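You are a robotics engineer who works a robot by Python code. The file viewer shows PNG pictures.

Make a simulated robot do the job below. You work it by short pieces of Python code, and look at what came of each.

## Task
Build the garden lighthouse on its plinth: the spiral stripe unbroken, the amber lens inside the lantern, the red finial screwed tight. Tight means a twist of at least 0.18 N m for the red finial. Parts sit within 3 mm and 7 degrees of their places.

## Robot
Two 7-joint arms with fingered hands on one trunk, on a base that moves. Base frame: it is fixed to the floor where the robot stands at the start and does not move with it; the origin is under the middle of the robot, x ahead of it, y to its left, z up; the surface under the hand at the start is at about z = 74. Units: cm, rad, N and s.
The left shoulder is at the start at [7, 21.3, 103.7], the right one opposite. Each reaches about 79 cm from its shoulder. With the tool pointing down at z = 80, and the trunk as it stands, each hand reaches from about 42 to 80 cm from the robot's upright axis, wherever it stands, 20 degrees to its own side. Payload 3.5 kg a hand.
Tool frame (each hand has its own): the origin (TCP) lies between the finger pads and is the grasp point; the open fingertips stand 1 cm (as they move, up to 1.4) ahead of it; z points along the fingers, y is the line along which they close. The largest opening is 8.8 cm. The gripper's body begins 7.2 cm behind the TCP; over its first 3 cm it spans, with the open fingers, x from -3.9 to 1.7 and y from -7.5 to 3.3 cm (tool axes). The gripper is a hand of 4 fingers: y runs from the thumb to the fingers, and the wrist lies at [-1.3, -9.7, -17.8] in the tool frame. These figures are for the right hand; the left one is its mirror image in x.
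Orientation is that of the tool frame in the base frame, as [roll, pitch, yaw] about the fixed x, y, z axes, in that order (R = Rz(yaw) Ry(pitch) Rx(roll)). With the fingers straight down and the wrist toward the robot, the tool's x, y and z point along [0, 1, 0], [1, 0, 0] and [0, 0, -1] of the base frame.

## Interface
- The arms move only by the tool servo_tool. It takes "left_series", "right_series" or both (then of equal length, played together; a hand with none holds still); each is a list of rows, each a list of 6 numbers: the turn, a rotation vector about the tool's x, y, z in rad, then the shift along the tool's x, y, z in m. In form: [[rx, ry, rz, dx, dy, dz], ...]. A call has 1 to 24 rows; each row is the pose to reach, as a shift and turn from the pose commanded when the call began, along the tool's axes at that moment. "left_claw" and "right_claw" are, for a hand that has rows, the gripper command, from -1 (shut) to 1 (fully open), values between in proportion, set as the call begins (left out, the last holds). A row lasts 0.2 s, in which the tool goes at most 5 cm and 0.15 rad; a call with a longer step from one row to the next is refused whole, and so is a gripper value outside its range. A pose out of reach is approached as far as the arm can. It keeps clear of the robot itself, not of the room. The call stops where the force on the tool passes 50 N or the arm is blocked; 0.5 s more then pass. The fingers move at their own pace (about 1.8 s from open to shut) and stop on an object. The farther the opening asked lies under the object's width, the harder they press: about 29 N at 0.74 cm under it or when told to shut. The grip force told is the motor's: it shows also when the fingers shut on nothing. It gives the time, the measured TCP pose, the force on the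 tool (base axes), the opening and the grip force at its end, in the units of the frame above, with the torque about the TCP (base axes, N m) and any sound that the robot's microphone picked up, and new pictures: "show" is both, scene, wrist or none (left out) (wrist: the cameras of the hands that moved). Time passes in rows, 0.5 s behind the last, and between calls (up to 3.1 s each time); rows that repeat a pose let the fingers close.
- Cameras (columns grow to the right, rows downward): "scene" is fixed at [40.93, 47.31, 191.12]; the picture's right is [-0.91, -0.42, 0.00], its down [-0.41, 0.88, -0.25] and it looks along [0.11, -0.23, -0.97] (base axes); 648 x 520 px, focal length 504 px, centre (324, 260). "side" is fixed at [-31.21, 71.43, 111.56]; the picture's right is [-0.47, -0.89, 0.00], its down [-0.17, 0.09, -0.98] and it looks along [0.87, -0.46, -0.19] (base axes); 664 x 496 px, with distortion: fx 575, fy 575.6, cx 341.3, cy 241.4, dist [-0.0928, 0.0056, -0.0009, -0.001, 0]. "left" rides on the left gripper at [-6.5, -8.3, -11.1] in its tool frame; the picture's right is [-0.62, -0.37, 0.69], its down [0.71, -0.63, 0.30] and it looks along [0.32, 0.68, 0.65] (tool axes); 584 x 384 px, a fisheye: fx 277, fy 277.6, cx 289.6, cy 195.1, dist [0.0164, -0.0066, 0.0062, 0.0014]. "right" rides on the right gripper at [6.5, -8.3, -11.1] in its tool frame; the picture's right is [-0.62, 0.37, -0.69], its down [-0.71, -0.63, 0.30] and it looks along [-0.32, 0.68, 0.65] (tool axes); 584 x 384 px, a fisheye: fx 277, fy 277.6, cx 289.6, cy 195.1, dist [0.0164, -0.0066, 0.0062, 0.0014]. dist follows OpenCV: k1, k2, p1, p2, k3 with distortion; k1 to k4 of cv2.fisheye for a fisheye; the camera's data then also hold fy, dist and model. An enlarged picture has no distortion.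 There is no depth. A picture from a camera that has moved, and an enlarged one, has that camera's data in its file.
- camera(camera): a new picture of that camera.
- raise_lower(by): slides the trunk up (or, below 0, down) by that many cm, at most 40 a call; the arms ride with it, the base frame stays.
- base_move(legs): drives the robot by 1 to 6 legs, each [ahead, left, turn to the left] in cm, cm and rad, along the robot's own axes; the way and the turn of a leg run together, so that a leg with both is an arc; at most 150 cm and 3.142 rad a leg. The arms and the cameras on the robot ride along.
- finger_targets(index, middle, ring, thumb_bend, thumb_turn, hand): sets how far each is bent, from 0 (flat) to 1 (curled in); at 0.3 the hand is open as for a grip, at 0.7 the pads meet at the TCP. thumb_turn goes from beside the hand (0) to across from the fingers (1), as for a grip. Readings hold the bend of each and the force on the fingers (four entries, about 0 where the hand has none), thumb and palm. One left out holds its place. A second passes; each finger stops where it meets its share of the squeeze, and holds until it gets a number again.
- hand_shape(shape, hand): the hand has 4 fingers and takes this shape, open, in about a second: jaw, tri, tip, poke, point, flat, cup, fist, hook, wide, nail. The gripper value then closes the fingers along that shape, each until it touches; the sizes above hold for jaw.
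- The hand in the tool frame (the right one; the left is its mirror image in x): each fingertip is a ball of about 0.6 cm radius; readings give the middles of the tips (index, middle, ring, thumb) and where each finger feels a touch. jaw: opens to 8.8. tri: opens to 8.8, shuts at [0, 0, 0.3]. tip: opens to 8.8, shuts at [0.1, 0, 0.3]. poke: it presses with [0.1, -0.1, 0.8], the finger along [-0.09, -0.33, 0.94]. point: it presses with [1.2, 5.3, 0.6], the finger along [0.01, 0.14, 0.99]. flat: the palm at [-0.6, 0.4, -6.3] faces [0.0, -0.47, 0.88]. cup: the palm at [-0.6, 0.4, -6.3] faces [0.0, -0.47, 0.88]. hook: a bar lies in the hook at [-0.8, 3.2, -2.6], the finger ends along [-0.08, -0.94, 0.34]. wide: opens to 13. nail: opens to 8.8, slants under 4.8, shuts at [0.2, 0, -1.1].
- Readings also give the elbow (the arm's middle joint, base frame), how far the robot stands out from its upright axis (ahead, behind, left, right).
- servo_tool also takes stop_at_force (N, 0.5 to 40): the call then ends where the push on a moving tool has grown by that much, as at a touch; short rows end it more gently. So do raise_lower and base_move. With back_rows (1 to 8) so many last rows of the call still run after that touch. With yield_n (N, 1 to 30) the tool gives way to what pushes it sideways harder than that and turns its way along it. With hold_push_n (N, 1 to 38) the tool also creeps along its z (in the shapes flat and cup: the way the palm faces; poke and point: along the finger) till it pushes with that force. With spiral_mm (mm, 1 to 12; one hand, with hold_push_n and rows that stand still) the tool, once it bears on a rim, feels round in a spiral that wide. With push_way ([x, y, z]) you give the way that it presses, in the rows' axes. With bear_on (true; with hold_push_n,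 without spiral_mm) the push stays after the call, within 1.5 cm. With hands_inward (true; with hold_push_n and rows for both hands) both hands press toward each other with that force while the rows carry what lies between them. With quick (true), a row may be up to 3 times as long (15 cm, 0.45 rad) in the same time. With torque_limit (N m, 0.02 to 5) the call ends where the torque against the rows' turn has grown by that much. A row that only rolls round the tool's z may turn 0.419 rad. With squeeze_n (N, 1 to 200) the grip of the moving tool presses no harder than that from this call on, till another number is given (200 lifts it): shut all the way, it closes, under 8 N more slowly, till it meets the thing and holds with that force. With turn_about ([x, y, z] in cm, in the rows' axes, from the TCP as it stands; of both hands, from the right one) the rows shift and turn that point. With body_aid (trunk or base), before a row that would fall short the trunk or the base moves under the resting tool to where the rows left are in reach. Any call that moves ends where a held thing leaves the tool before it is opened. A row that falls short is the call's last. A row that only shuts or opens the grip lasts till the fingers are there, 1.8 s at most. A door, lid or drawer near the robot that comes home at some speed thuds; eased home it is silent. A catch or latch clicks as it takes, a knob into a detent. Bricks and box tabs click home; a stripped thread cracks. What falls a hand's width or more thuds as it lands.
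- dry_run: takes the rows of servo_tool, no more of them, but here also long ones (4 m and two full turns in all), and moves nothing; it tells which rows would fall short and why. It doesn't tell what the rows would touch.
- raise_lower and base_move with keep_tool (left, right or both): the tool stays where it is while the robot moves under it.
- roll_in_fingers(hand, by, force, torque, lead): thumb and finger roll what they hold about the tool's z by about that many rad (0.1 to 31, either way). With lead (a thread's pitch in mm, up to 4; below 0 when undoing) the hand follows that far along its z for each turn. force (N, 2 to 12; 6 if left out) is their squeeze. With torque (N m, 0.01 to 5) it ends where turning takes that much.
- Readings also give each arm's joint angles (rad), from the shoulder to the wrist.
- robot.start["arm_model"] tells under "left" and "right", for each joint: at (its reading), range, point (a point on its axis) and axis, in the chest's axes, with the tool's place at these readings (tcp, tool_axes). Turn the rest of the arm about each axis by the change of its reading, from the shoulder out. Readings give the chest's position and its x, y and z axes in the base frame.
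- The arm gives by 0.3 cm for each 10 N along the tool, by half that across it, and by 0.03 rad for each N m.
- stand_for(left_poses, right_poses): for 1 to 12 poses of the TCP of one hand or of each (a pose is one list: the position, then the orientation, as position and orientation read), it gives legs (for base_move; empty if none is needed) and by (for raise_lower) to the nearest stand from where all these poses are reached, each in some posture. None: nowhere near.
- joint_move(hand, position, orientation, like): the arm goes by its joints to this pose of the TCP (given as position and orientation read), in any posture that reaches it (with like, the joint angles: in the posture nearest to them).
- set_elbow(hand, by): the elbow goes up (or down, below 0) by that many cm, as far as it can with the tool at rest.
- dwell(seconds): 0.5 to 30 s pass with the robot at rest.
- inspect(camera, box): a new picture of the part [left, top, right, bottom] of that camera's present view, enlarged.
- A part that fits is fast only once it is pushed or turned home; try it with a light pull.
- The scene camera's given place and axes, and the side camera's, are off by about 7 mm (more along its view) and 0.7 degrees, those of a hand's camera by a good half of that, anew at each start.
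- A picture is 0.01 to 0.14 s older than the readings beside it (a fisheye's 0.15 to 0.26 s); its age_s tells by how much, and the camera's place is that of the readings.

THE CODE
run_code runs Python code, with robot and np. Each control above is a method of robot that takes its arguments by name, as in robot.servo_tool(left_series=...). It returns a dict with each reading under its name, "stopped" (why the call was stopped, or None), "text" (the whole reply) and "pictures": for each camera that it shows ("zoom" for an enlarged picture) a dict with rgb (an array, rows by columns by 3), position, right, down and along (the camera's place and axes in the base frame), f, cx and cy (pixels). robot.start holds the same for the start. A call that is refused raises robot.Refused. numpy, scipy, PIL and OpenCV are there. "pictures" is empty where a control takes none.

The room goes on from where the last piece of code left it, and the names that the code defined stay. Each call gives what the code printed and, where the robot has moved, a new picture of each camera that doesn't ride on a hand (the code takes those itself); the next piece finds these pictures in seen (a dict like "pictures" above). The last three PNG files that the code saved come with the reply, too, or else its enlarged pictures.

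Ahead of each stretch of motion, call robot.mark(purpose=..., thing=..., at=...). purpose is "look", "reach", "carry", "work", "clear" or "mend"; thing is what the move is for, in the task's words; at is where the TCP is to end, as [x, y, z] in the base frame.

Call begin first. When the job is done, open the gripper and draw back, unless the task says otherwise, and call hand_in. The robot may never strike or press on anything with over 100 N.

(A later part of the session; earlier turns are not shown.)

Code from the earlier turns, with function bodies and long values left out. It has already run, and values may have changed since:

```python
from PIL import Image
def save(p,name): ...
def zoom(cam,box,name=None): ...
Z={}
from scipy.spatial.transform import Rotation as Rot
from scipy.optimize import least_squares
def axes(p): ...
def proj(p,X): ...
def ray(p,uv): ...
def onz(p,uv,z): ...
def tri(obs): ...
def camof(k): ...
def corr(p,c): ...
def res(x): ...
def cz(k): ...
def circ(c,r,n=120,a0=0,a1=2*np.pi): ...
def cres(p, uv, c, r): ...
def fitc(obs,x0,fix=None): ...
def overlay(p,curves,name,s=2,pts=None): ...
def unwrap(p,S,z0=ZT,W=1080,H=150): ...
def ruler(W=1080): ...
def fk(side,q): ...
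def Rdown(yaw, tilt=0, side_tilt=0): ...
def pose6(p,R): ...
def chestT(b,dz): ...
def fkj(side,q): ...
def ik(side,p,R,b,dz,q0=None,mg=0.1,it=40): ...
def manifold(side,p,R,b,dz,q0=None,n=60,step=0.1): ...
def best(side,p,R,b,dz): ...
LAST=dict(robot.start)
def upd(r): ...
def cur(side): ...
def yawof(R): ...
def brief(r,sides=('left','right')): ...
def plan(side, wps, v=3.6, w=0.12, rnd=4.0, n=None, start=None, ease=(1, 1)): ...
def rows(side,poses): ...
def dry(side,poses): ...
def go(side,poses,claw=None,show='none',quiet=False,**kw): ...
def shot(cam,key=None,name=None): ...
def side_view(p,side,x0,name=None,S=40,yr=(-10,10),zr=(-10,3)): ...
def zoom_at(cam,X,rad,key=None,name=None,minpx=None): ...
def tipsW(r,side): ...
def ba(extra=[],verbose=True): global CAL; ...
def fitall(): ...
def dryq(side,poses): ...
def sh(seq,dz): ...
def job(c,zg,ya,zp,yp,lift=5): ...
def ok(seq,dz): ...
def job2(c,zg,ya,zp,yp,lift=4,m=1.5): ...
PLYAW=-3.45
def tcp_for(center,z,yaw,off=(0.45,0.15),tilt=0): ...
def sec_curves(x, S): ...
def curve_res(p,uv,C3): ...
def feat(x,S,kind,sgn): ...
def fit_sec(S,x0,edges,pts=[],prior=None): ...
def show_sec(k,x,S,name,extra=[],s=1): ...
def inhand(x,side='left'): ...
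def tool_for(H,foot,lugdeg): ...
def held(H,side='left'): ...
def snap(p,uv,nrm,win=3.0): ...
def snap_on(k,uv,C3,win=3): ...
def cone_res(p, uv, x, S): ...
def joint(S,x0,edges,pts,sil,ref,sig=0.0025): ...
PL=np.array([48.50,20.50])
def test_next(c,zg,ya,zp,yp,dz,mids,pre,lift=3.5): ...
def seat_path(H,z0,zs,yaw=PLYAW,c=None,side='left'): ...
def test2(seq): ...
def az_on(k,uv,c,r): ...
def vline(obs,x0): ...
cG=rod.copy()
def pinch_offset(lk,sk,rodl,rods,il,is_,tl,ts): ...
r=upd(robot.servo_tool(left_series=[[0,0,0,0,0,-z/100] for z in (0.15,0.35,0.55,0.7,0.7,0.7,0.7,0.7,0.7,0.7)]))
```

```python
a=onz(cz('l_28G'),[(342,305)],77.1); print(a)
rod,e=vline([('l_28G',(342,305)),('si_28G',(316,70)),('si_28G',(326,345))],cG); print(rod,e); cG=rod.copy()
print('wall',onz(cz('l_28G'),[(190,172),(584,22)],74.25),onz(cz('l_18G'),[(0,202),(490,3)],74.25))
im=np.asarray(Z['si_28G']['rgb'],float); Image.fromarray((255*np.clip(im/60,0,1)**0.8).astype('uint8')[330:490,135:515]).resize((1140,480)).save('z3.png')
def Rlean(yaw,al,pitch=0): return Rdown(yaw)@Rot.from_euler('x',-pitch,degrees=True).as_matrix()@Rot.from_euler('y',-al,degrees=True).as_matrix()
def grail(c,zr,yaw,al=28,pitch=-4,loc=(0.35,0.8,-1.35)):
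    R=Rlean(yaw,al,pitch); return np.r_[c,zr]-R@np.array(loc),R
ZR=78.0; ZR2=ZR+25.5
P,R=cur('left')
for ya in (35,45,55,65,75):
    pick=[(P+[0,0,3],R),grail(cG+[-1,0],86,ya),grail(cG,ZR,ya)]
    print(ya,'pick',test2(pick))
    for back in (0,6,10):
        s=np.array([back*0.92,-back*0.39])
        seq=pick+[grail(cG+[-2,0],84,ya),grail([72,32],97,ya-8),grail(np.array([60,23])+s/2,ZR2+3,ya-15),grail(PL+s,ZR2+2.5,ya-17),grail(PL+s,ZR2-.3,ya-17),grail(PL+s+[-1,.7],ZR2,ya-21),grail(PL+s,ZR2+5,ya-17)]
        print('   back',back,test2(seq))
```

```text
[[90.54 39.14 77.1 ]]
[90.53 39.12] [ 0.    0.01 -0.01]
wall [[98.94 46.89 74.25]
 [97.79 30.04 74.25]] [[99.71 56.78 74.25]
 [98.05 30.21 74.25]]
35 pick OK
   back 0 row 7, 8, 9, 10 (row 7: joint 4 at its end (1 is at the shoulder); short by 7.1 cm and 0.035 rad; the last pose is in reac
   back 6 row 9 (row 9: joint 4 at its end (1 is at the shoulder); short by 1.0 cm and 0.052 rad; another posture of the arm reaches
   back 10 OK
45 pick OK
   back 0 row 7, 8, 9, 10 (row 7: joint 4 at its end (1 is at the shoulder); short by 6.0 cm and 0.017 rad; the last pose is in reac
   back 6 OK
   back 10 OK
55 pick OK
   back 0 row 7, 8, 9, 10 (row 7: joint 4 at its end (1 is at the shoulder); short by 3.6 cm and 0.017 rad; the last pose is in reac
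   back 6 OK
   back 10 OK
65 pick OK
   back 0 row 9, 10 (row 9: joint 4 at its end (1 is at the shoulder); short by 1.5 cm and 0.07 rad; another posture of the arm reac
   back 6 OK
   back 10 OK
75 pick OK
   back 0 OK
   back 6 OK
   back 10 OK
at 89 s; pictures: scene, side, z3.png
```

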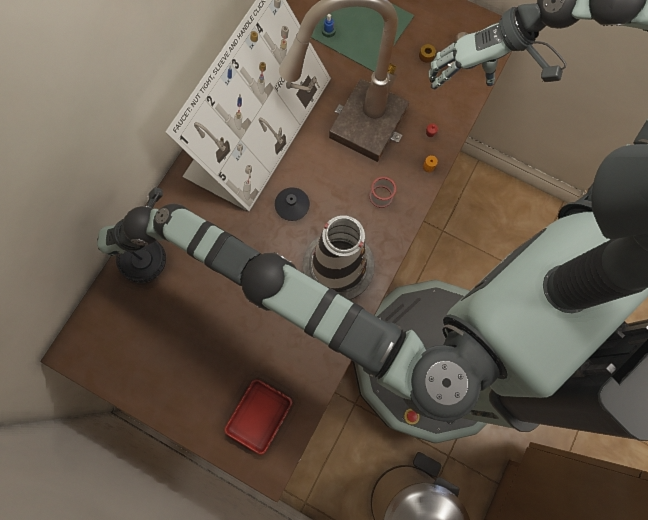

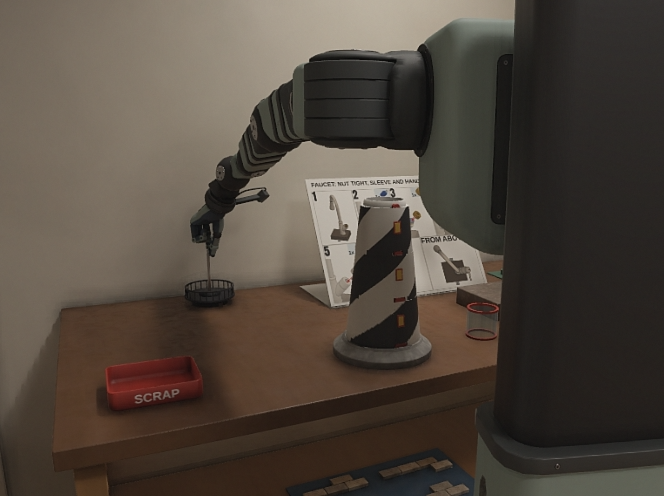

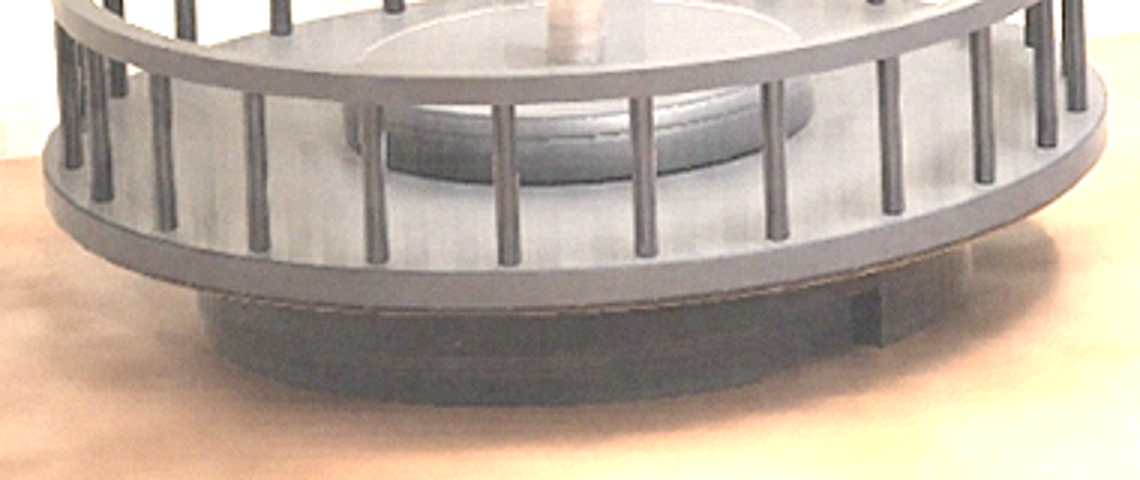

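```python
nz=az_on('si_28G',[(135+772/3,330+380/3),(135+884/3,330+346/3)],cG,4.01); print(nz)
GY=(nz[0][0]+nz[1][0])/2-180; print(GY); dG=PLYAW-GY
for ya in (75,82,90,100):
  for al in (24,28):
    pick=[(P+[0,0,3],R),grail(cG+[-1,0],86,ya,al),grail(cG,ZR,ya,al),grail(cG+[.7,0],ZR-.4,ya,al)]
    seq=pick+[grail(cG+[-2,0],84,ya,al),grail([72,32],97,ya+dG*.5,al),grail(np.array([60,23]),ZR2+3,ya+dG,al),grail(PL,ZR2+2.5,ya+dG,al),grail(PL,ZR2-.3,ya+dG,al),grail(PL+[-.8,.5],ZR2,ya+dG-3,al),grail(PL,ZR2+5,ya+dG,al)]
    print(ya,al,test2(seq))
```

```text
[(np.float64(192.8), np.float64(74.31)), (np.float64(214.2), np.float64(74.32))]
23.5
75 24 row 3, 4, 10 (row 3: the arm is stretched; short by 1.7 cm and 0.0 rad; another posture of the arm reaches the last pose; 
75 28 row 4, 10 (row 4: the arm is stretched; short by 1.0 cm and 0.0 rad; another posture of the arm reaches the last pose; wit
82 24 row 3, 4, 5 (row 3: the arm is stretched; short by 4.2 cm and 0.0 rad; another posture of the arm reaches the last pose; w
82 28 row 3, 4 (row 3: the arm is stretched; short by 2.6 cm and 0.0 rad; another posture of the arm reaches the last pose; with
90 24 row 3, 4, 5 (row 3: the arm is stretched; short by 7.9 cm and 0.0 rad; another posture of the arm reaches the last pose; w
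90 28 row 3, 4, 5 (row 3: the arm is stretched; short by 5.9 cm and 0.0 rad; another posture of the arm reaches the last pose; w
100 24 row 2, 3, 4, 5 (row 2: the arm is stretched; short by 0.9 cm and 0.349 rad; another posture of the arm reaches the last po
100 28 row 2, 3, 4, 5 (row 2: the arm is stretched; short by 0.6 cm and 0.175 rad; another posture of the arm reaches the last po
at 89 s; pictures: scene, side
```

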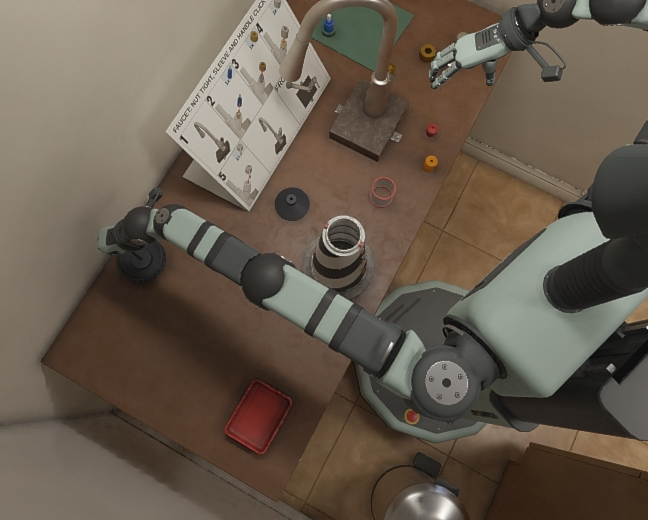

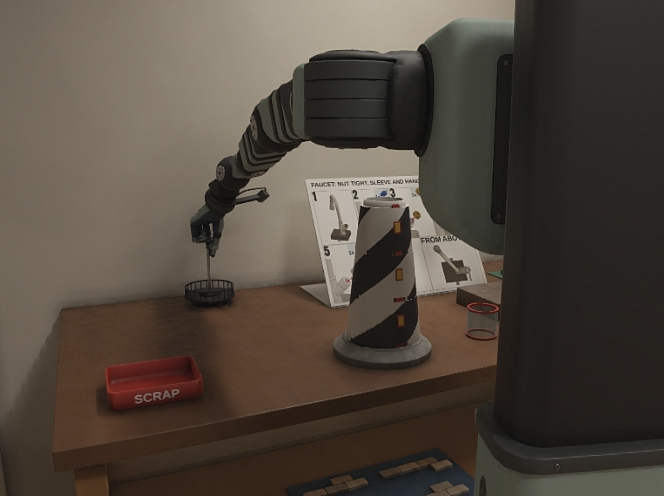

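```python
YG=60; AL=31; LOC=(0.35,0.5,-1.7)
G=lambda c,z,y=YG: grail(c,z,y,AL,-2,LOC)
P,R=cur('left')
ps=plan('left',[(P+R@np.array([-0.3,0,0])+[0,0,2.6],R),G(cG+[-0.5,0],ZR+12.2)],rnd=1.0,w=0.13)
print(len(ps),np.array([q for q,_ in ps]))
t=dryq('left',ps+[G(cG,ZR),G(cG+[.7,0],ZR-.4)]); print(t)
if t.startswith('every'):
    robot.mark(purpose='mend',thing='gallery',at=[float(v) for v in G(cG,ZR)[0]])
    go('left',ps)
    r=upd(robot.hand_shape(shape='wide',hand='left')); print(r['left_fingertips'])
    zoom_at('left',[*cG,81],9,'l_29G'); overlay(cz('l_29G'),[circ([*cG,78.12],5.36),np.array([[*cG,z] for z in np.arange(77,86.2,.25)])],'z1.png',s=1,pts=tipsW(LAST,'left'))
    zoom_at('side',[*cG,85],12,'si_29G'); overlay(cz('si_29G'),[circ([*cG,78.12],5.36),np.array([[*cG,z] for z in np.arange(77,86.2,.25)])],'z2.png',s=1,pts=tipsW(LAST,'left'))
```

```text
10 [[91.5  38.36 86.29]
 [91.55 38.18 87.97]
 [91.44 38.16 88.11]
 [91.33 38.15 88.25]
 [91.22 38.13 88.38]
 [91.11 38.11 88.52]
 [91.   38.1  88.66]
 [90.89 38.08 88.79]
 [90.81 38.07 88.9 ]
 [90.78 38.06 88.94]]
every row is in reach
t 91.6 stopped: None | base [10.34, 23.07, -0.404] chest z 114.68
  left [90.7  38.07 88.74] yaw 60.1 lean [ 24.58 -16.29] F [-0.4, -0.5, 0.1] M [0.0, -0.04, 0.01] w 0.0 grip 7.1 [0.0, 0.0, 0.0, 0.1, 0.0, 0.0]
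     q [1.841, 0.496, 0.482, 0.981, 0.737, 0.091, 0.735] elbow [54.18, 41.15, 119.41]
[[-0.51, 7.05, -1.23], [0.84, 6.81, -0.96], [2.34, 6.09, -0.8], [0.12, -6.72, -0.83]]
at 92 s; pictures: scene, side, z1.png, z2.png
```

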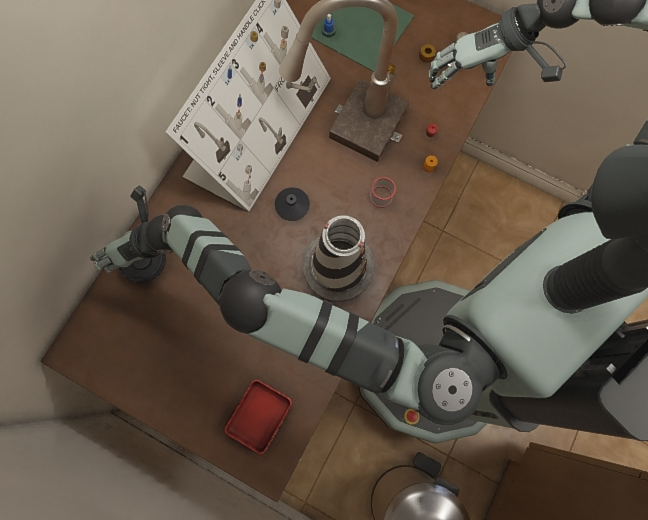

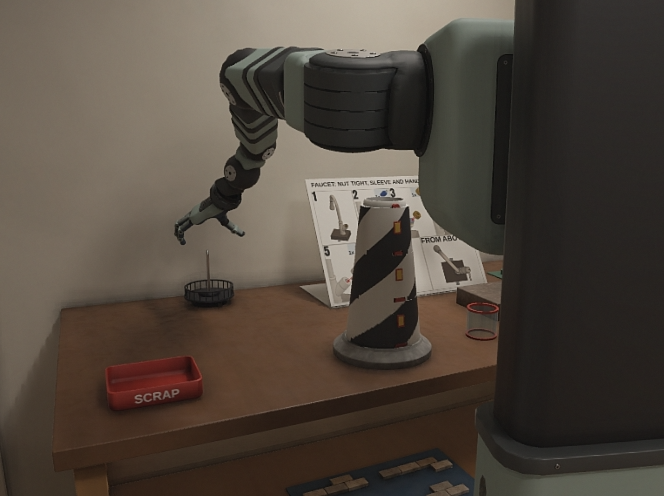

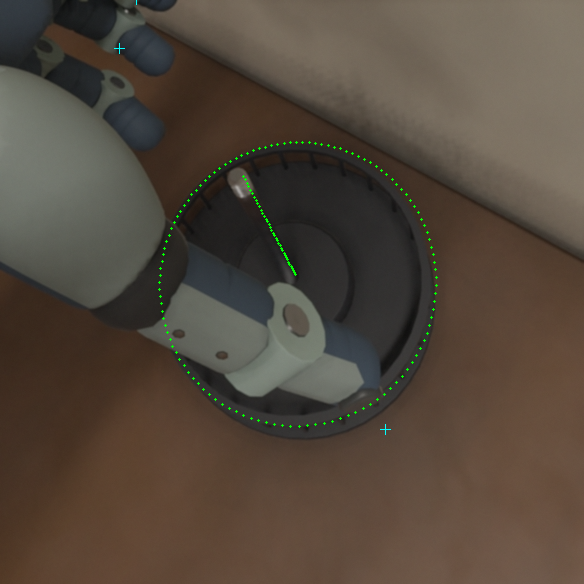

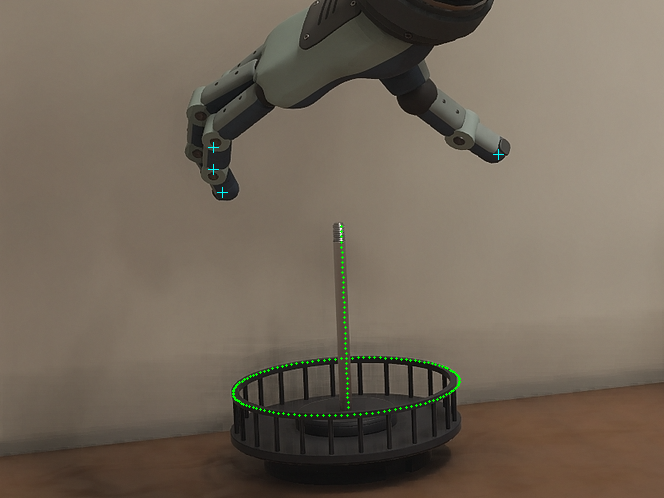

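```python
cG=cG+np.array([-0.05,0.1])
robot.mark(purpose='reach',thing='gallery',at=[float(v) for v in G(cG,ZR)[0]])
r=go('left',plan('left',[G(cG,ZR+7),G(cG,ZR+2.4)],v=2.6,rnd=2)); print(r['left_fingertips'])
C_=[circ([*cG,78.12],5.36),np.array([[*cG,z] for z in np.arange(77,86.2,.25)])]
zoom_at('left',[*cG,81],8,'l_30G'); overlay(cz('l_30G'),C_,'z1.png',s=1,pts=tipsW(LAST,'left'))
zoom_at('side',[*cG,81],9,'si_30G'); overlay(cz('si_30G'),C_,'z2.png',s=1,pts=tipsW(LAST,'left'))
zoom_at('right',[*cG,81],9,'r_30G'); overlay(cz('r_30G'),C_,'z3.png',s=1,pts=tipsW(LAST,'left'))
T=tipsW(LAST,'left'); print(np.linalg.norm(T[:,:2]-cG,axis=1),T[:,2])
```

```text
t 94.3 stopped: None | base [10.34, 23.07, -0.404] chest z 114.68
  left [91.14 38.03 79.37] yaw 60.1 lean [ 24.58 -16.29] F [0.2, -0.6, 0.1] M [-0.02, 0.0, 0.02] w 12.92 grip 0.1 [0.0, 0.0, 0.0, 0.1, 0.0, 0.0]
     q [1.52, 0.403, 0.487, 0.66, 0.604, 0.042, 0.763] elbow [54.34, 38.72, 110.62]
[[-0.51, 7.05, -1.23], [0.94, 7.12, -1.15], [2.32, 7.12, -1.44], [-0.07, -6.99, -1.34]]
[6.47 6.44 6.6  7.66] [80.42 79.6  79.14 80.82]
at 94 s; pictures: scene, side, z1.png, z2.png, z3.png
```

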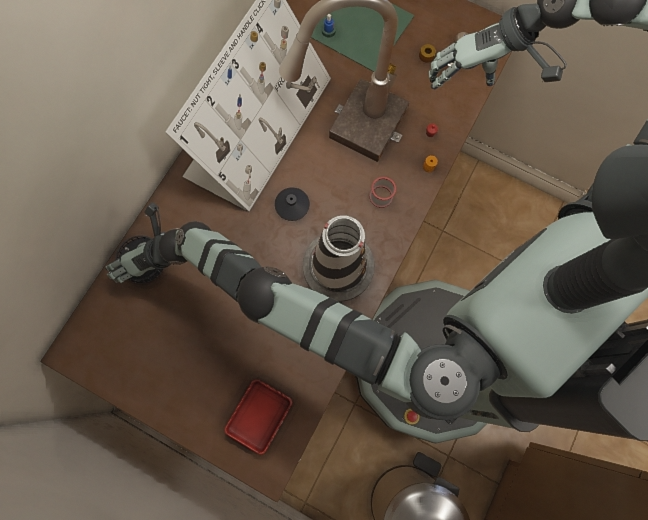

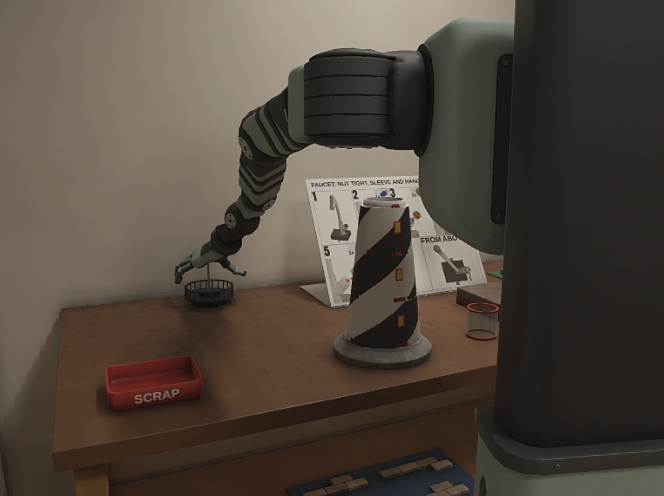

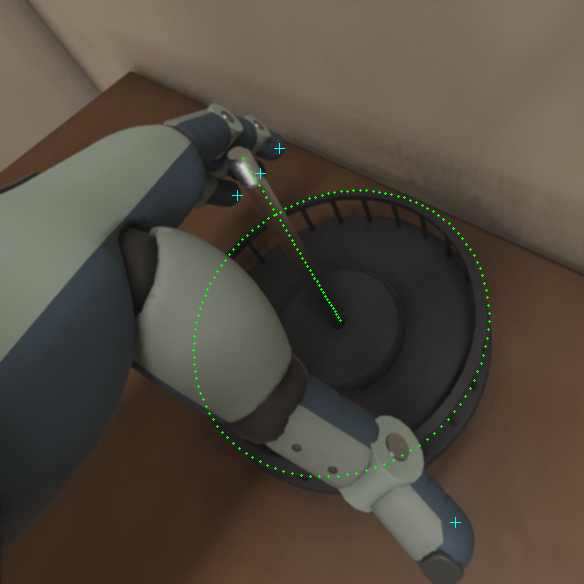

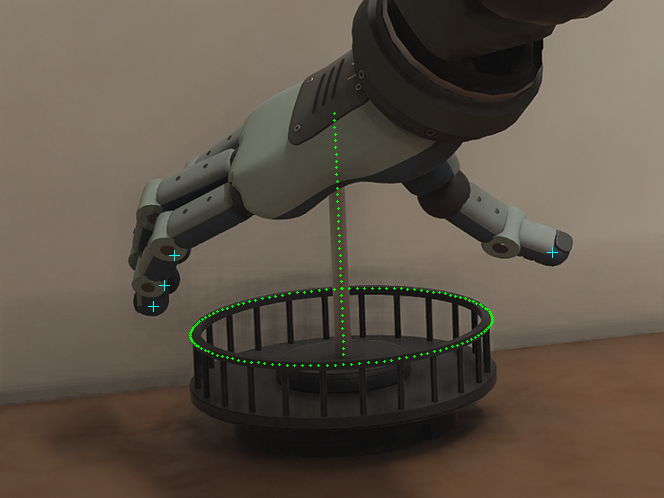

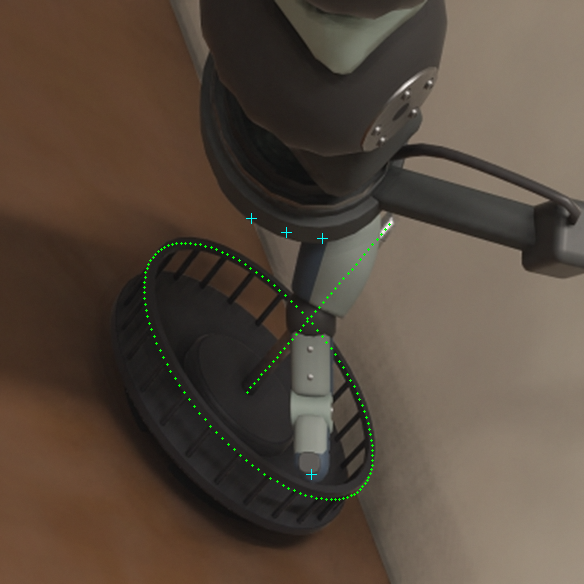

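```python
r=go('left',plan('left',[G(cG,ZR-0.1)],n=4),stop_at_force=3)
if not r['stopped']:
    r=upd(robot.servo_tool(left_series=[[0]*6]*5,left_claw=-1,squeeze_n=12)); brief(r,('left',)); print(r.get('left_touch'),r['left_fingertips'],r.get('left_mean force'),r['left_bend'])
zoom_at('left',[*cG,80],8,'l_31G'); overlay(cz('l_31G'),C_,'z1.png',s=1,pts=tipsW(LAST,'left'))
zoom_at('side',[*cG,80],9,'si_31G'); overlay(cz('si_31G'),C_,'z2.png',s=1,pts=tipsW(LAST,'left'))
zoom_at('right',[*cG,80],9,'r_31G'); overlay(cz('r_31G'),C_,'z3.png',s=1,pts=tipsW(LAST,'left'))
T=tipsW(LAST,'left'); print(np.linalg.norm(T[:,:2]-cG,axis=1),T[:,2])
```

```text
t 96.6 stopped: None | base [10.34, 23.07, -0.404] chest z 114.69
  left [91.36 38.37 76.66] yaw 60.1 lean [ 24.58 -16.29] F [-0.3, 0.5, 0.4] M [0.04, -0.01, -0.03] w 12.92 grip 0.1 [0.0, 0.0, 0.1, 0.0, 0.1, 0.0]
     q [1.395, 0.36, 0.48, 0.489, 0.562, -0.017, 0.764] elbow [54.08, 37.28, 107.35]
t 98.4 stopped: None | base [10.34, 23.07, -0.404] chest z 114.69
  left [91.24 38.55 76.78] yaw 60.2 lean [ 24.78 -16.04] F [0.4, 1.9, 2.4] M [0.15, -0.04, 0.04] w 10.64 grip 11.7 [4.6, 4.5, 2.5, 0.1, 9.9, 0.1]
     q [1.396, 0.36, 0.48, 0.489, 0.565, -0.016, 0.764] elbow [54.08, 37.28, 107.35]
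[[-0.43, 5.21, -1.3], [0.95, 5.48, 0.2], [2.24, 5.35, -0.39], [0.12, -5.3, -1.24]] [[-0.49, 5.86, -0.28], [0.92, 5.77, -0.05], [2.37, 5.8, -0.41], [-0.11, -5.94, -0.38]] [-0.07, 0.46, 0.79] [0.25, 0.25, 0.24, 0.0, 1.0]
[5.81 5.55 5.7  6.19] [77.08 76.16 75.72 77.36]
at 98 s; pictures: scene, side, z1.png, z2.png, z3.png
```

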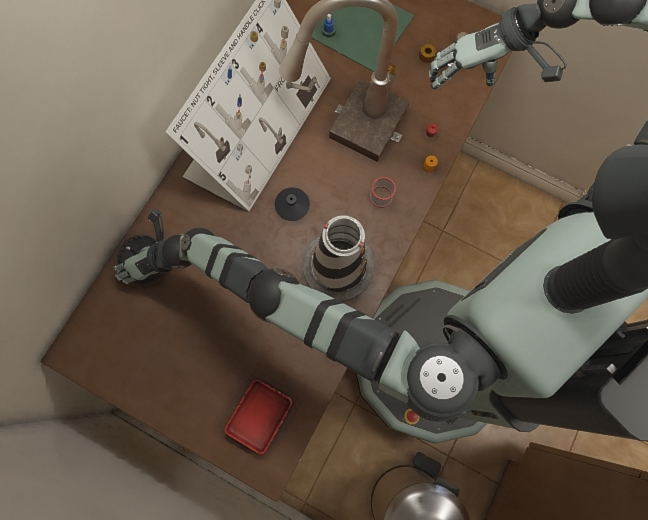

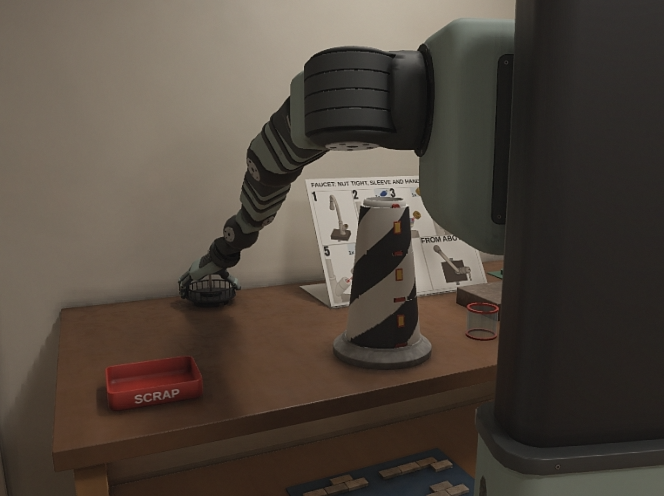

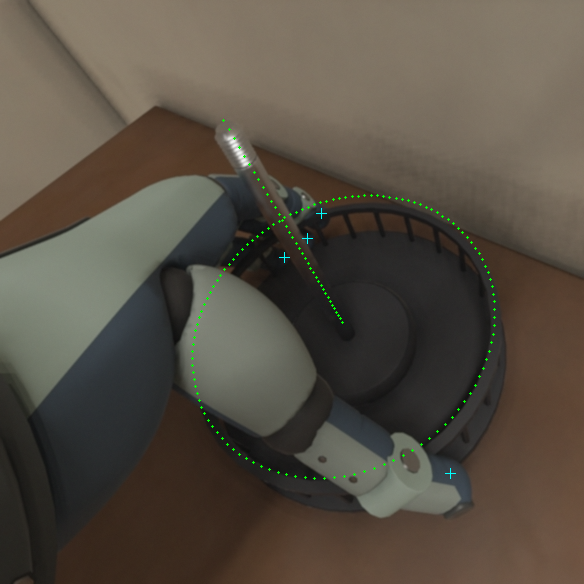

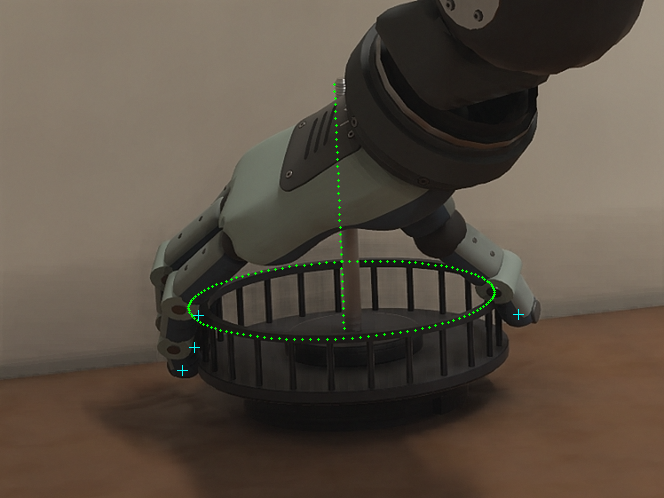

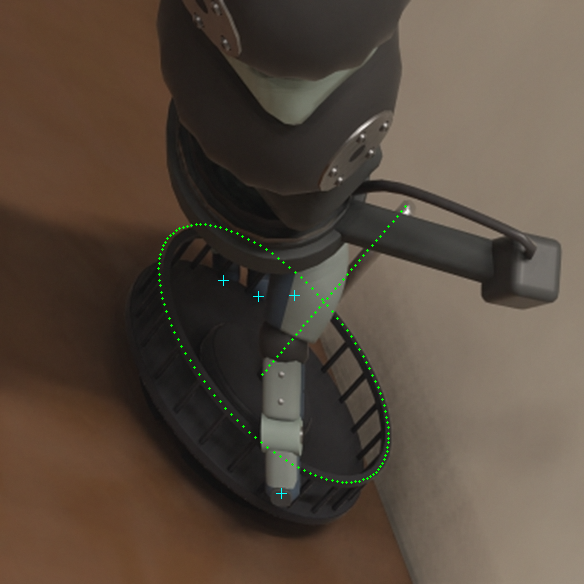

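```python
robot.mark(purpose='carry',thing='gallery',at=[49.2,19.5,102.5])
P,R=cur('left')
r=go('left',[(P+[0,0,z],R) for z in (0.2,0.5,0.8,1.1,1.2,1.2,1.2,1.2)]); print(r.get('left_touch'),r['left_fingertips'],r.get('left_mean force'),r['left_bend'])
zoom_at('left',[*cG,81],8,'l_32G','z1.png'); zoom_at('side',[*cG,81],9,'si_32G','z2.png'); zoom_at('right',[*cG,81],9,'r_32G','z3.png');
```

```text
t 100.1 stopped: None | base [10.34, 23.07, -0.404] chest z 114.68
  left [91.36 38.46 77.71] yaw 60.1 lean [ 24.81 -16.38] F [0.9, -0.1, -0.6] M [-0.05, 0.0, 0.04] w 10.57 grip 11.2 [5.9, 3.8, 4.0, 0.0, 13.9, 0.1]
     q [1.461, 0.394, 0.487, 0.597, 0.572, 0.031, 0.766] elbow [54.35, 38.25, 109.46]
[[-0.32, 5.3, -1.2], [0.94, 5.37, 0.08], [2.36, 5.37, -0.46], [0.01, -5.25, -1.15]] [[-0.49, 5.86, -0.28], [0.86, 5.8, -0.18], [2.37, 5.8, -0.41], [-0.11, -5.78, -0.27]] [0.0, 0.02, -0.92] [0.25, 0.25, 0.24, 0.0, 1.0]
at 100 s; pictures: scene, side, z1.png, z2.png, z3.png
```

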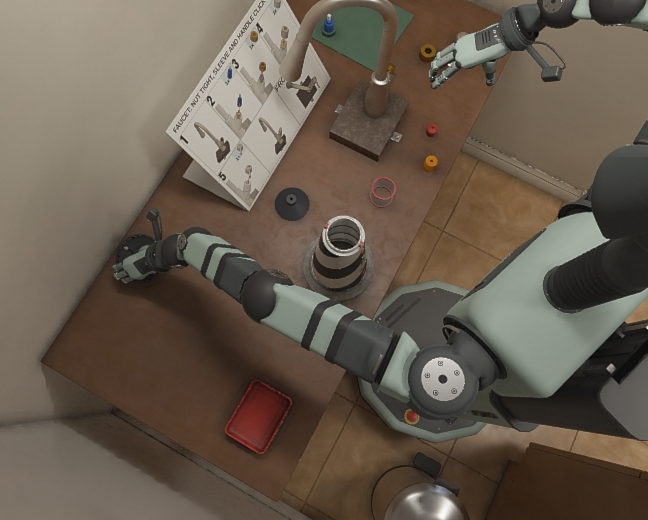

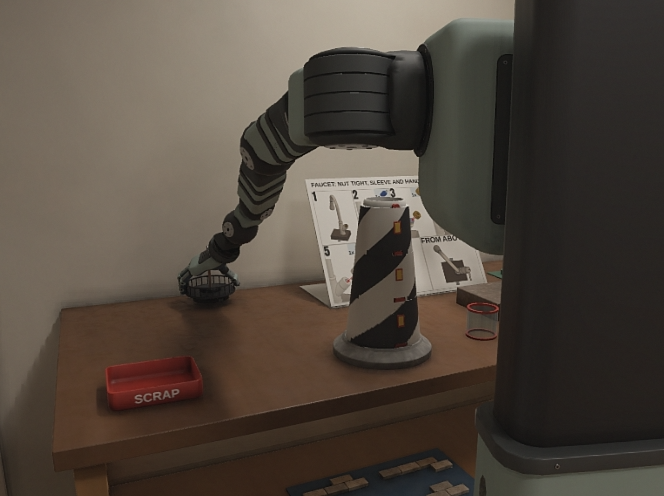

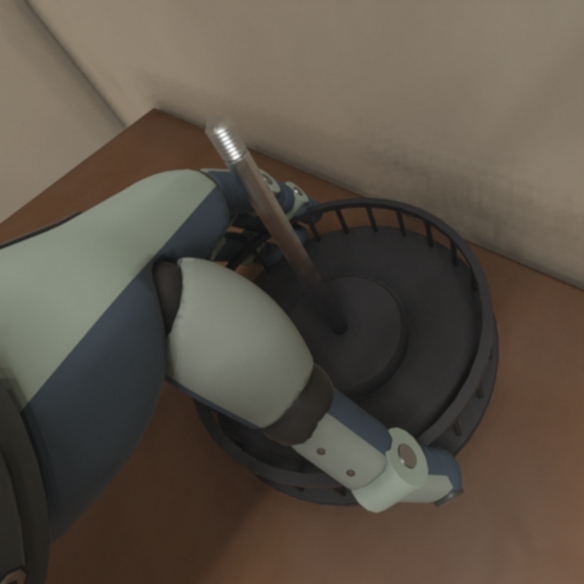

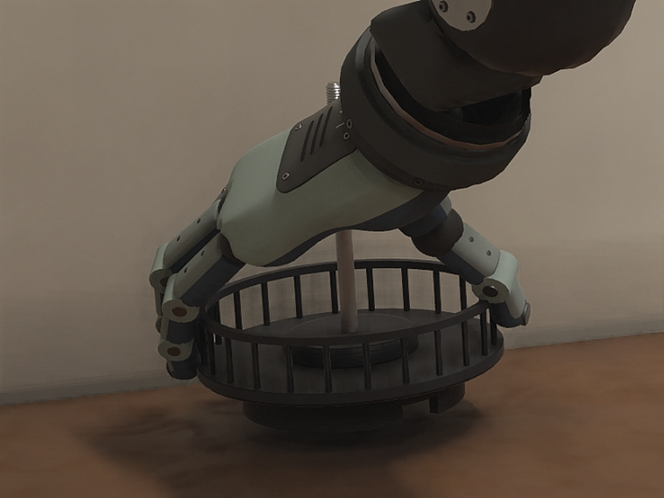

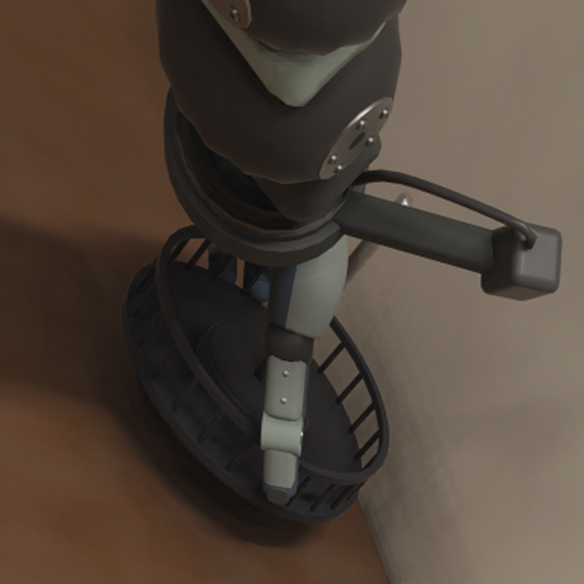

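```python
def gal_pts(x):
    R=Rot.from_rotvec([x[3],x[4],0]).as_matrix()@Rot.from_euler('z',x[5]).as_matrix(); f=lambda q: np.atleast_2d(q)@R.T+x[:3]
    nt=lambda a,h: f([4.0*np.cos(np.radians(a)),4.0*np.sin(np.radians(a)),h])[0]
    return dict(tip=f([0,0,11.9])[0],foot=f([0,0,2.85])[0],rail=f(circ([0,0,3.88],5.37,360)),skirt=f(circ([0,0,0],4.0,360)),deck=f(circ([0,0,1.9],5.52,360)),nL=nt(180-11,0),nR=nt(180+11,0),fL=nt(-11,0),fR=nt(11,0))
def fit_gal(x0,pts,edges,ref=[],nud=False):
    ks=sorted({e[0] for e in pts+edges+ref})
    def f(y):
        g=gal_pts(y[:6]); cam={k:corr(cz(k),np.r_[0,0,0,y[6+2*i:8+2*i],0]) for i,k in enumerate(ks)}
        r=[0.7*(proj(cam[k],g[n])[0]-uv) for k,n,uv in pts]+[curve_res(cam[k],uv,g[n]) for k,n,uv in edges]+[curve_res(cam[k],uv,C3) for k,C3,uv in ref]
        r.append(y[6:]/0.0025); return np.concatenate(r)
    s=least_squares(f,np.r_[x0,np.zeros(2*len(ks))],loss='soft_l1',x_scale=[1,1,1,.1,.1,.1]+[.01]*(2*len(ks))); x=s.x[:6]
    print('foot',x[:3],'tilt',np.degrees(x[3:5]),'notch',round(np.degrees(x[5]),1),'rms',round(float(np.sqrt(np.mean(s.fun**2))),2),'nudge',np.degrees(s.x[6:])); print(np.round(s.fun,1)); return x
def show_gal(k,x,name,extra=[]):
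    g=gal_pts(x); overlay(cz(k),[g['rail'][::3],g['skirt'][::3],g['deck'][::6]]+extra,name,s=1,pts=[g[n] for n in('tip','foot','nL','nR')])
xG=fit_gal([*cG,75.2,0,0,np.radians(23.5)],[('l_32G','tip',(216,128)),('l_32G','foot',(339,327)),('si_32G','tip',(333,84)),('si_32G','foot',(350,330)),('r_32G','tip',(405,199)),('si_32G','nL',(402,422)),('si_32G','nR',(438,413))],
 [('l_32G','rail',[(370,198),(491,300),(450,228),(470,385)]),('si_32G','rail',[(370,258),(440,263),(260,272)]),('si_32G','skirt',[(300,432),(350,430),(260,424)]),('r_32G','rail',[(390,440),(365,355),(155,265),(190,225)])])
HG=inhand(xG); show_gal('si_32G',xG,'z1.png')
ZC=99.75; CT=np.array([48.53,20.56])
P,R=cur('left')
for s in ([0,0],[5,2],[7,2],[9,2]):
    s=np.array(s,float)
    seq=[(P+[-1,0,4],R),tool_for(HG,[78,35,90],14),tool_for(HG,[*(np.array([64,26])+s/2),ZC+3.2],0)]+[tool_for(HG,[*(CT+s+o),z],PLYAW+y) for o,z,y in (([0,0],ZC+2.3,0),([0,0],ZC-.4,0),([-.8,.5],ZC,-4),([0,0],ZC+6,0))]
    print(s,test2(seq))
```

```text
foot [90.36 39.13 74.96] tilt [-1.12 -0.52] notch 21.9 rms 1.48 nudge [ 0.02 -0.01 -0.13 -0.2  -0.16 -0.05]
[ 0.2 -0.4 -0.6 -1.9  0.8 -1.7 -1.2 -4.3  0.3 -2.4  1.   1.8 -0.4  0.9 -0.2 -1.5  0.1  3.7  0.1  1.6  0.4  0.   2.1  0.8 -0.6 -2.  -1.5 -0.3  0.1 -0.1 -0.9
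 -1.4 -1.1 -0.4]
[0. 0.] row 4, 5, 6, 7 (row 4: joint 4 at its end (1 is at the shoulder); short by 7.1 cm and 0.035 rad; the last pose is in reach
[5. 2.] row 4, 5, 6, 7 (row 4: joint 4 at its end (1 is at the shoulder); short by 2.4 cm and 0.017 rad; the last pose is in reach
[7. 2.] row 5, 6, 7 (row 5: joint 4, 5 at its end (1 is at the shoulder); short by 0.9 cm and 0.0 rad; another posture of the arm 
[9. 2.] OK
at 100 s; pictures: scene, side, z1.png
```

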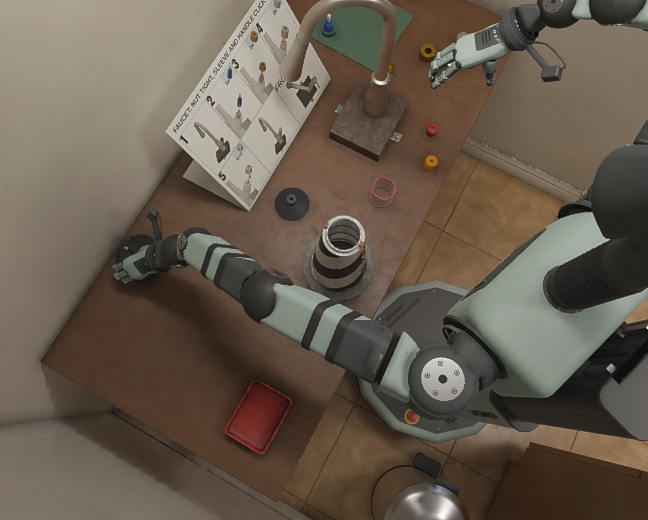

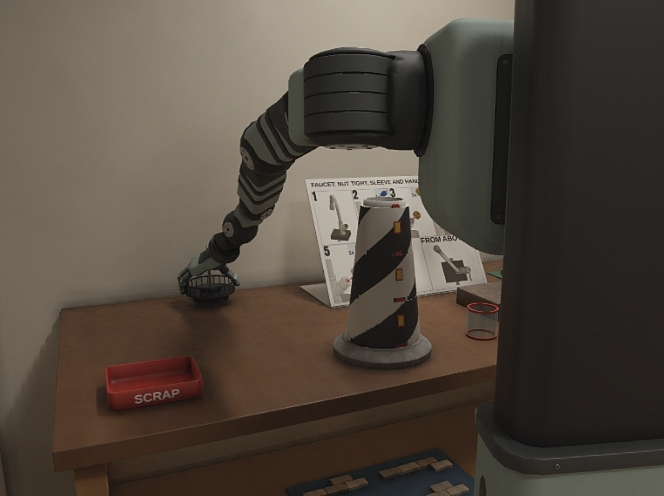

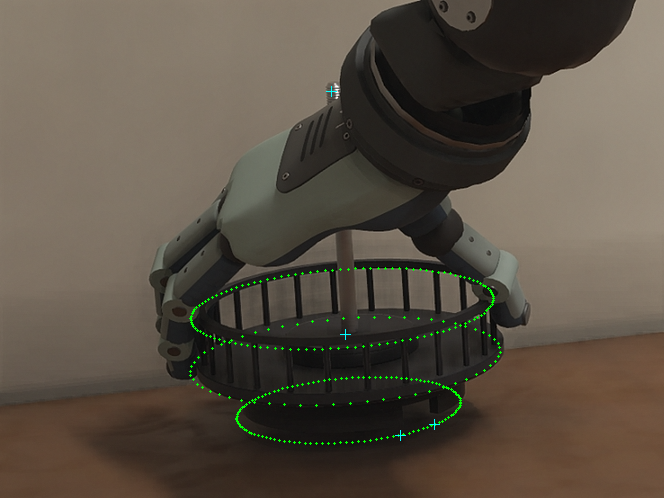

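```python
def baseT(b): 
    R=Rot.from_euler('z',b[2]).as_matrix(); return R,np.array([b[0],b[1],0.])
def emu(seq,bnew):
    R0,t0=baseT(LAST['robot x, y, heading']); R1,t1=baseT(bnew); M=R0@R1.T
    return [(M@(p-t1)+t0,M@R) for p,R in seq]
BN=[5,17,np.radians(-8)]
P,R=cur('left')
via=tool_for(HG,[61,29,ZC+3.2],6)
after=[tool_for(HG,[*(CT+o),z],PLYAW+y) for o,z,y in (([0,0],ZC+2.3,0),([0,0],ZC-.4,0),([-.8,.5],ZC,-4),([0,0],ZC+12,0))]
for BN in ([5,17,np.radians(-8)],[4.5,18.5,np.radians(-6)]):
    v=emu([via],BN)[0]
    seq=[(P+[-0.7,0,4],R),v]+emu(after,BN)
    print(v[0],yawof(v[1]),test2(seq))
    b=(BN[0],BN[1],np.degrees(BN[2]))
    for n,pp,ys in [('lens',[38.7,-12.4,77],[-30,0,30,60]),('fin',[41.9,-21.3,76],[-30,0,30,60]),('lant',[46.5,0,78],[-30,0,30,60]),('roof',[65.3,11.3,78],[-30,0,30,60]),('top',[48.5,20.5,105],[-30,0,30,60,90]),('top2',[48.5,20.5,117],[-30,0,30,60,90])]:
        print('  ',n,np.array([best('right',pp,Rdown(y),b,11)[0] for y in ys]))
```

```text
[ 68.03  18.88 105.68] 29.04315931751771 OK
   lens [0.23 0.24 0.38 0.54]
   fin [0.43 0.52 0.68 0.87]
   lant [0.32 0.44 0.49 0.65]
   roof [0.3  0.48 0.55 0.43]
   top [0.03 0.28 0.5  0.64 0.61]
   top2 [0.   0.27 0.44 0.6  0.55]
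[ 67.89  15.28 105.68] 27.04315931751771 OK
   lens [0.23 0.26 0.4  0.57]
   fin [0.44 0.54 0.71 0.91]
   lant [0.4  0.42 0.48 0.65]
   roof [0.38 0.56 0.64 0.52]
   top [0.07 0.33 0.58 0.67 0.7 ]
   top2 [0.06 0.27 0.42 0.59 0.63]
at 100 s; pictures: scene, side
```

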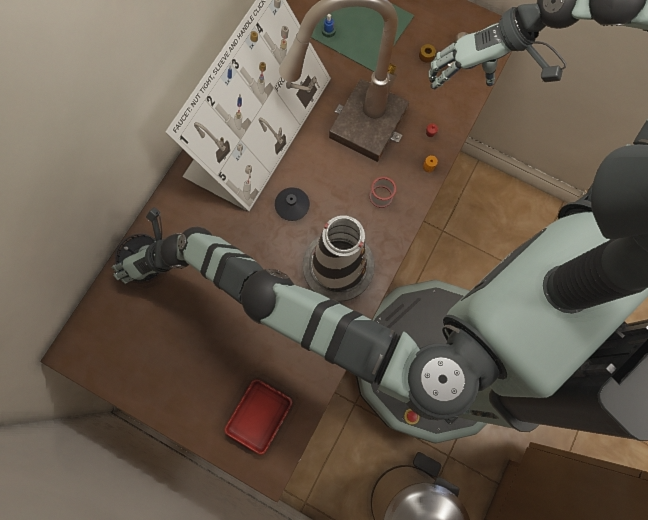

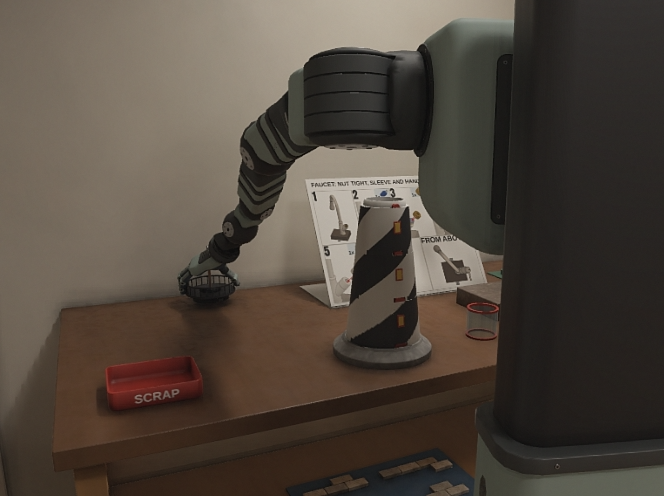

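```python
BN=[5,17.5,np.radians(-7.5)]
v=emu([via],BN)[0]
ps=plan('left',[(P+[-0.7,0,3.5],R),tool_for(HG,[78,31,94],5),v],v=3.2,rnd=5)
t=dryq('left',ps+emu(after,BN)); print(len(ps),t)
assert t.startswith('every')
robot.mark(purpose='carry',thing='gallery',at=[49.2,19.6,102.4])
r=go('left',ps); print(r.get('left_touch'),r['left_fingertips'])
assert r['stopped'] is None and r['left_finger forces'][4]>5
def leg_to(bn):
    b=LAST['robot x, y, heading']; th=bn[2]-b[2]; d=Rot.from_euler('z',-b[2]).as_matrix()[:2,:2]@(np.array(bn[:2])-b[:2])
    V=np.array([[np.sin(th),-(1-np.cos(th))],[1-np.cos(th),np.sin(th)]])/th if abs(th)>1e-4 else np.eye(2)
    u=np.linalg.solve(V,d); return [float(u[0]),float(u[1]),float(th)]
r=upd(robot.base_move(legs=[leg_to(BN)])); brief(r); print(r.get('left_touch'))
x=held(HG); print(x[:3],np.degrees(x[3:]))
zoom_at('left',x[:3]+[0,0,6],8,'l_33G'); show_gal('l_33G',x,'z1.png')
zoom_at('side',x[:3]+[0,0,4],9,'si_33G'); show_gal('si_33G',x,'z2.png')
```

```text
16 every row is in reach
t 104.2 stopped: None | base [10.34, 23.07, -0.404] chest z 114.72
  left [ 67.72  17.94 105.66] yaw 28.3 lean [ 12.36 -25.97] F [0.3, -0.7, -1.6] M [-0.02, 0.05, 0.01] w 10.49 grip 12.2 [3.6, 3.2, 6.1, 0.1, 12.7, 0.1]
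     q [2.517, 0.438, 0.766, 2.026, 1.051, 0.162, 0.93] elbow [45.59, 42.56, 135.86]
[[-0.43, 5.23, -1.11], [0.85, 5.37, 0.0], [2.29, 5.33, -0.29], [0.01, -5.25, -1.17]] [[-0.49, 5.7, -0.3], [0.84, 5.63, -0.02], [2.32, 5.59, -0.32], [-0.04, -5.77, -0.27]]
t 106.0 stopped: None | base [4.95, 17.55, -0.127] chest z 114.78
  left [ 61.63  28.24 105.71] yaw 44.2 lean [ 19.23 -21.23] F [-0.3, 0.3, -1.2] M [0.0, 0.02, -0.01] w 10.49 grip 12.5 [3.6, 3.1, 6.0, 0.1, 12.7, 0.0]
     q [2.515, 0.435, 0.764, 2.028, 1.052, 0.169, 0.934] elbow [33.39, 45.54, 135.77]
  right [ 42.73  -6.94 112.15] yaw 42.4 lean [0.48 0.12] F [0.0, -0.5, 0.5] M [-0.02, 0.01, 0.02] w 8.75 grip 0.0 [0.0, 0.1, 0.0, 0.0, 0.1, 0.1]
     q [2.707, 1.056, 1.011, 2.138, 0.974, -0.508, -1.133] elbow [13.96, -29.69, 129.32]
[[-0.47, 5.28, -1.08], [0.92, 5.27, 0.02], [2.32, 5.27, -0.3], [0.04, -5.37, -1.2]]
[ 60.85  29.23 102.99] [ 0.33 -0.04  6.  ]
at 106 s; pictures: scene, side, z1.png, z2.png
```

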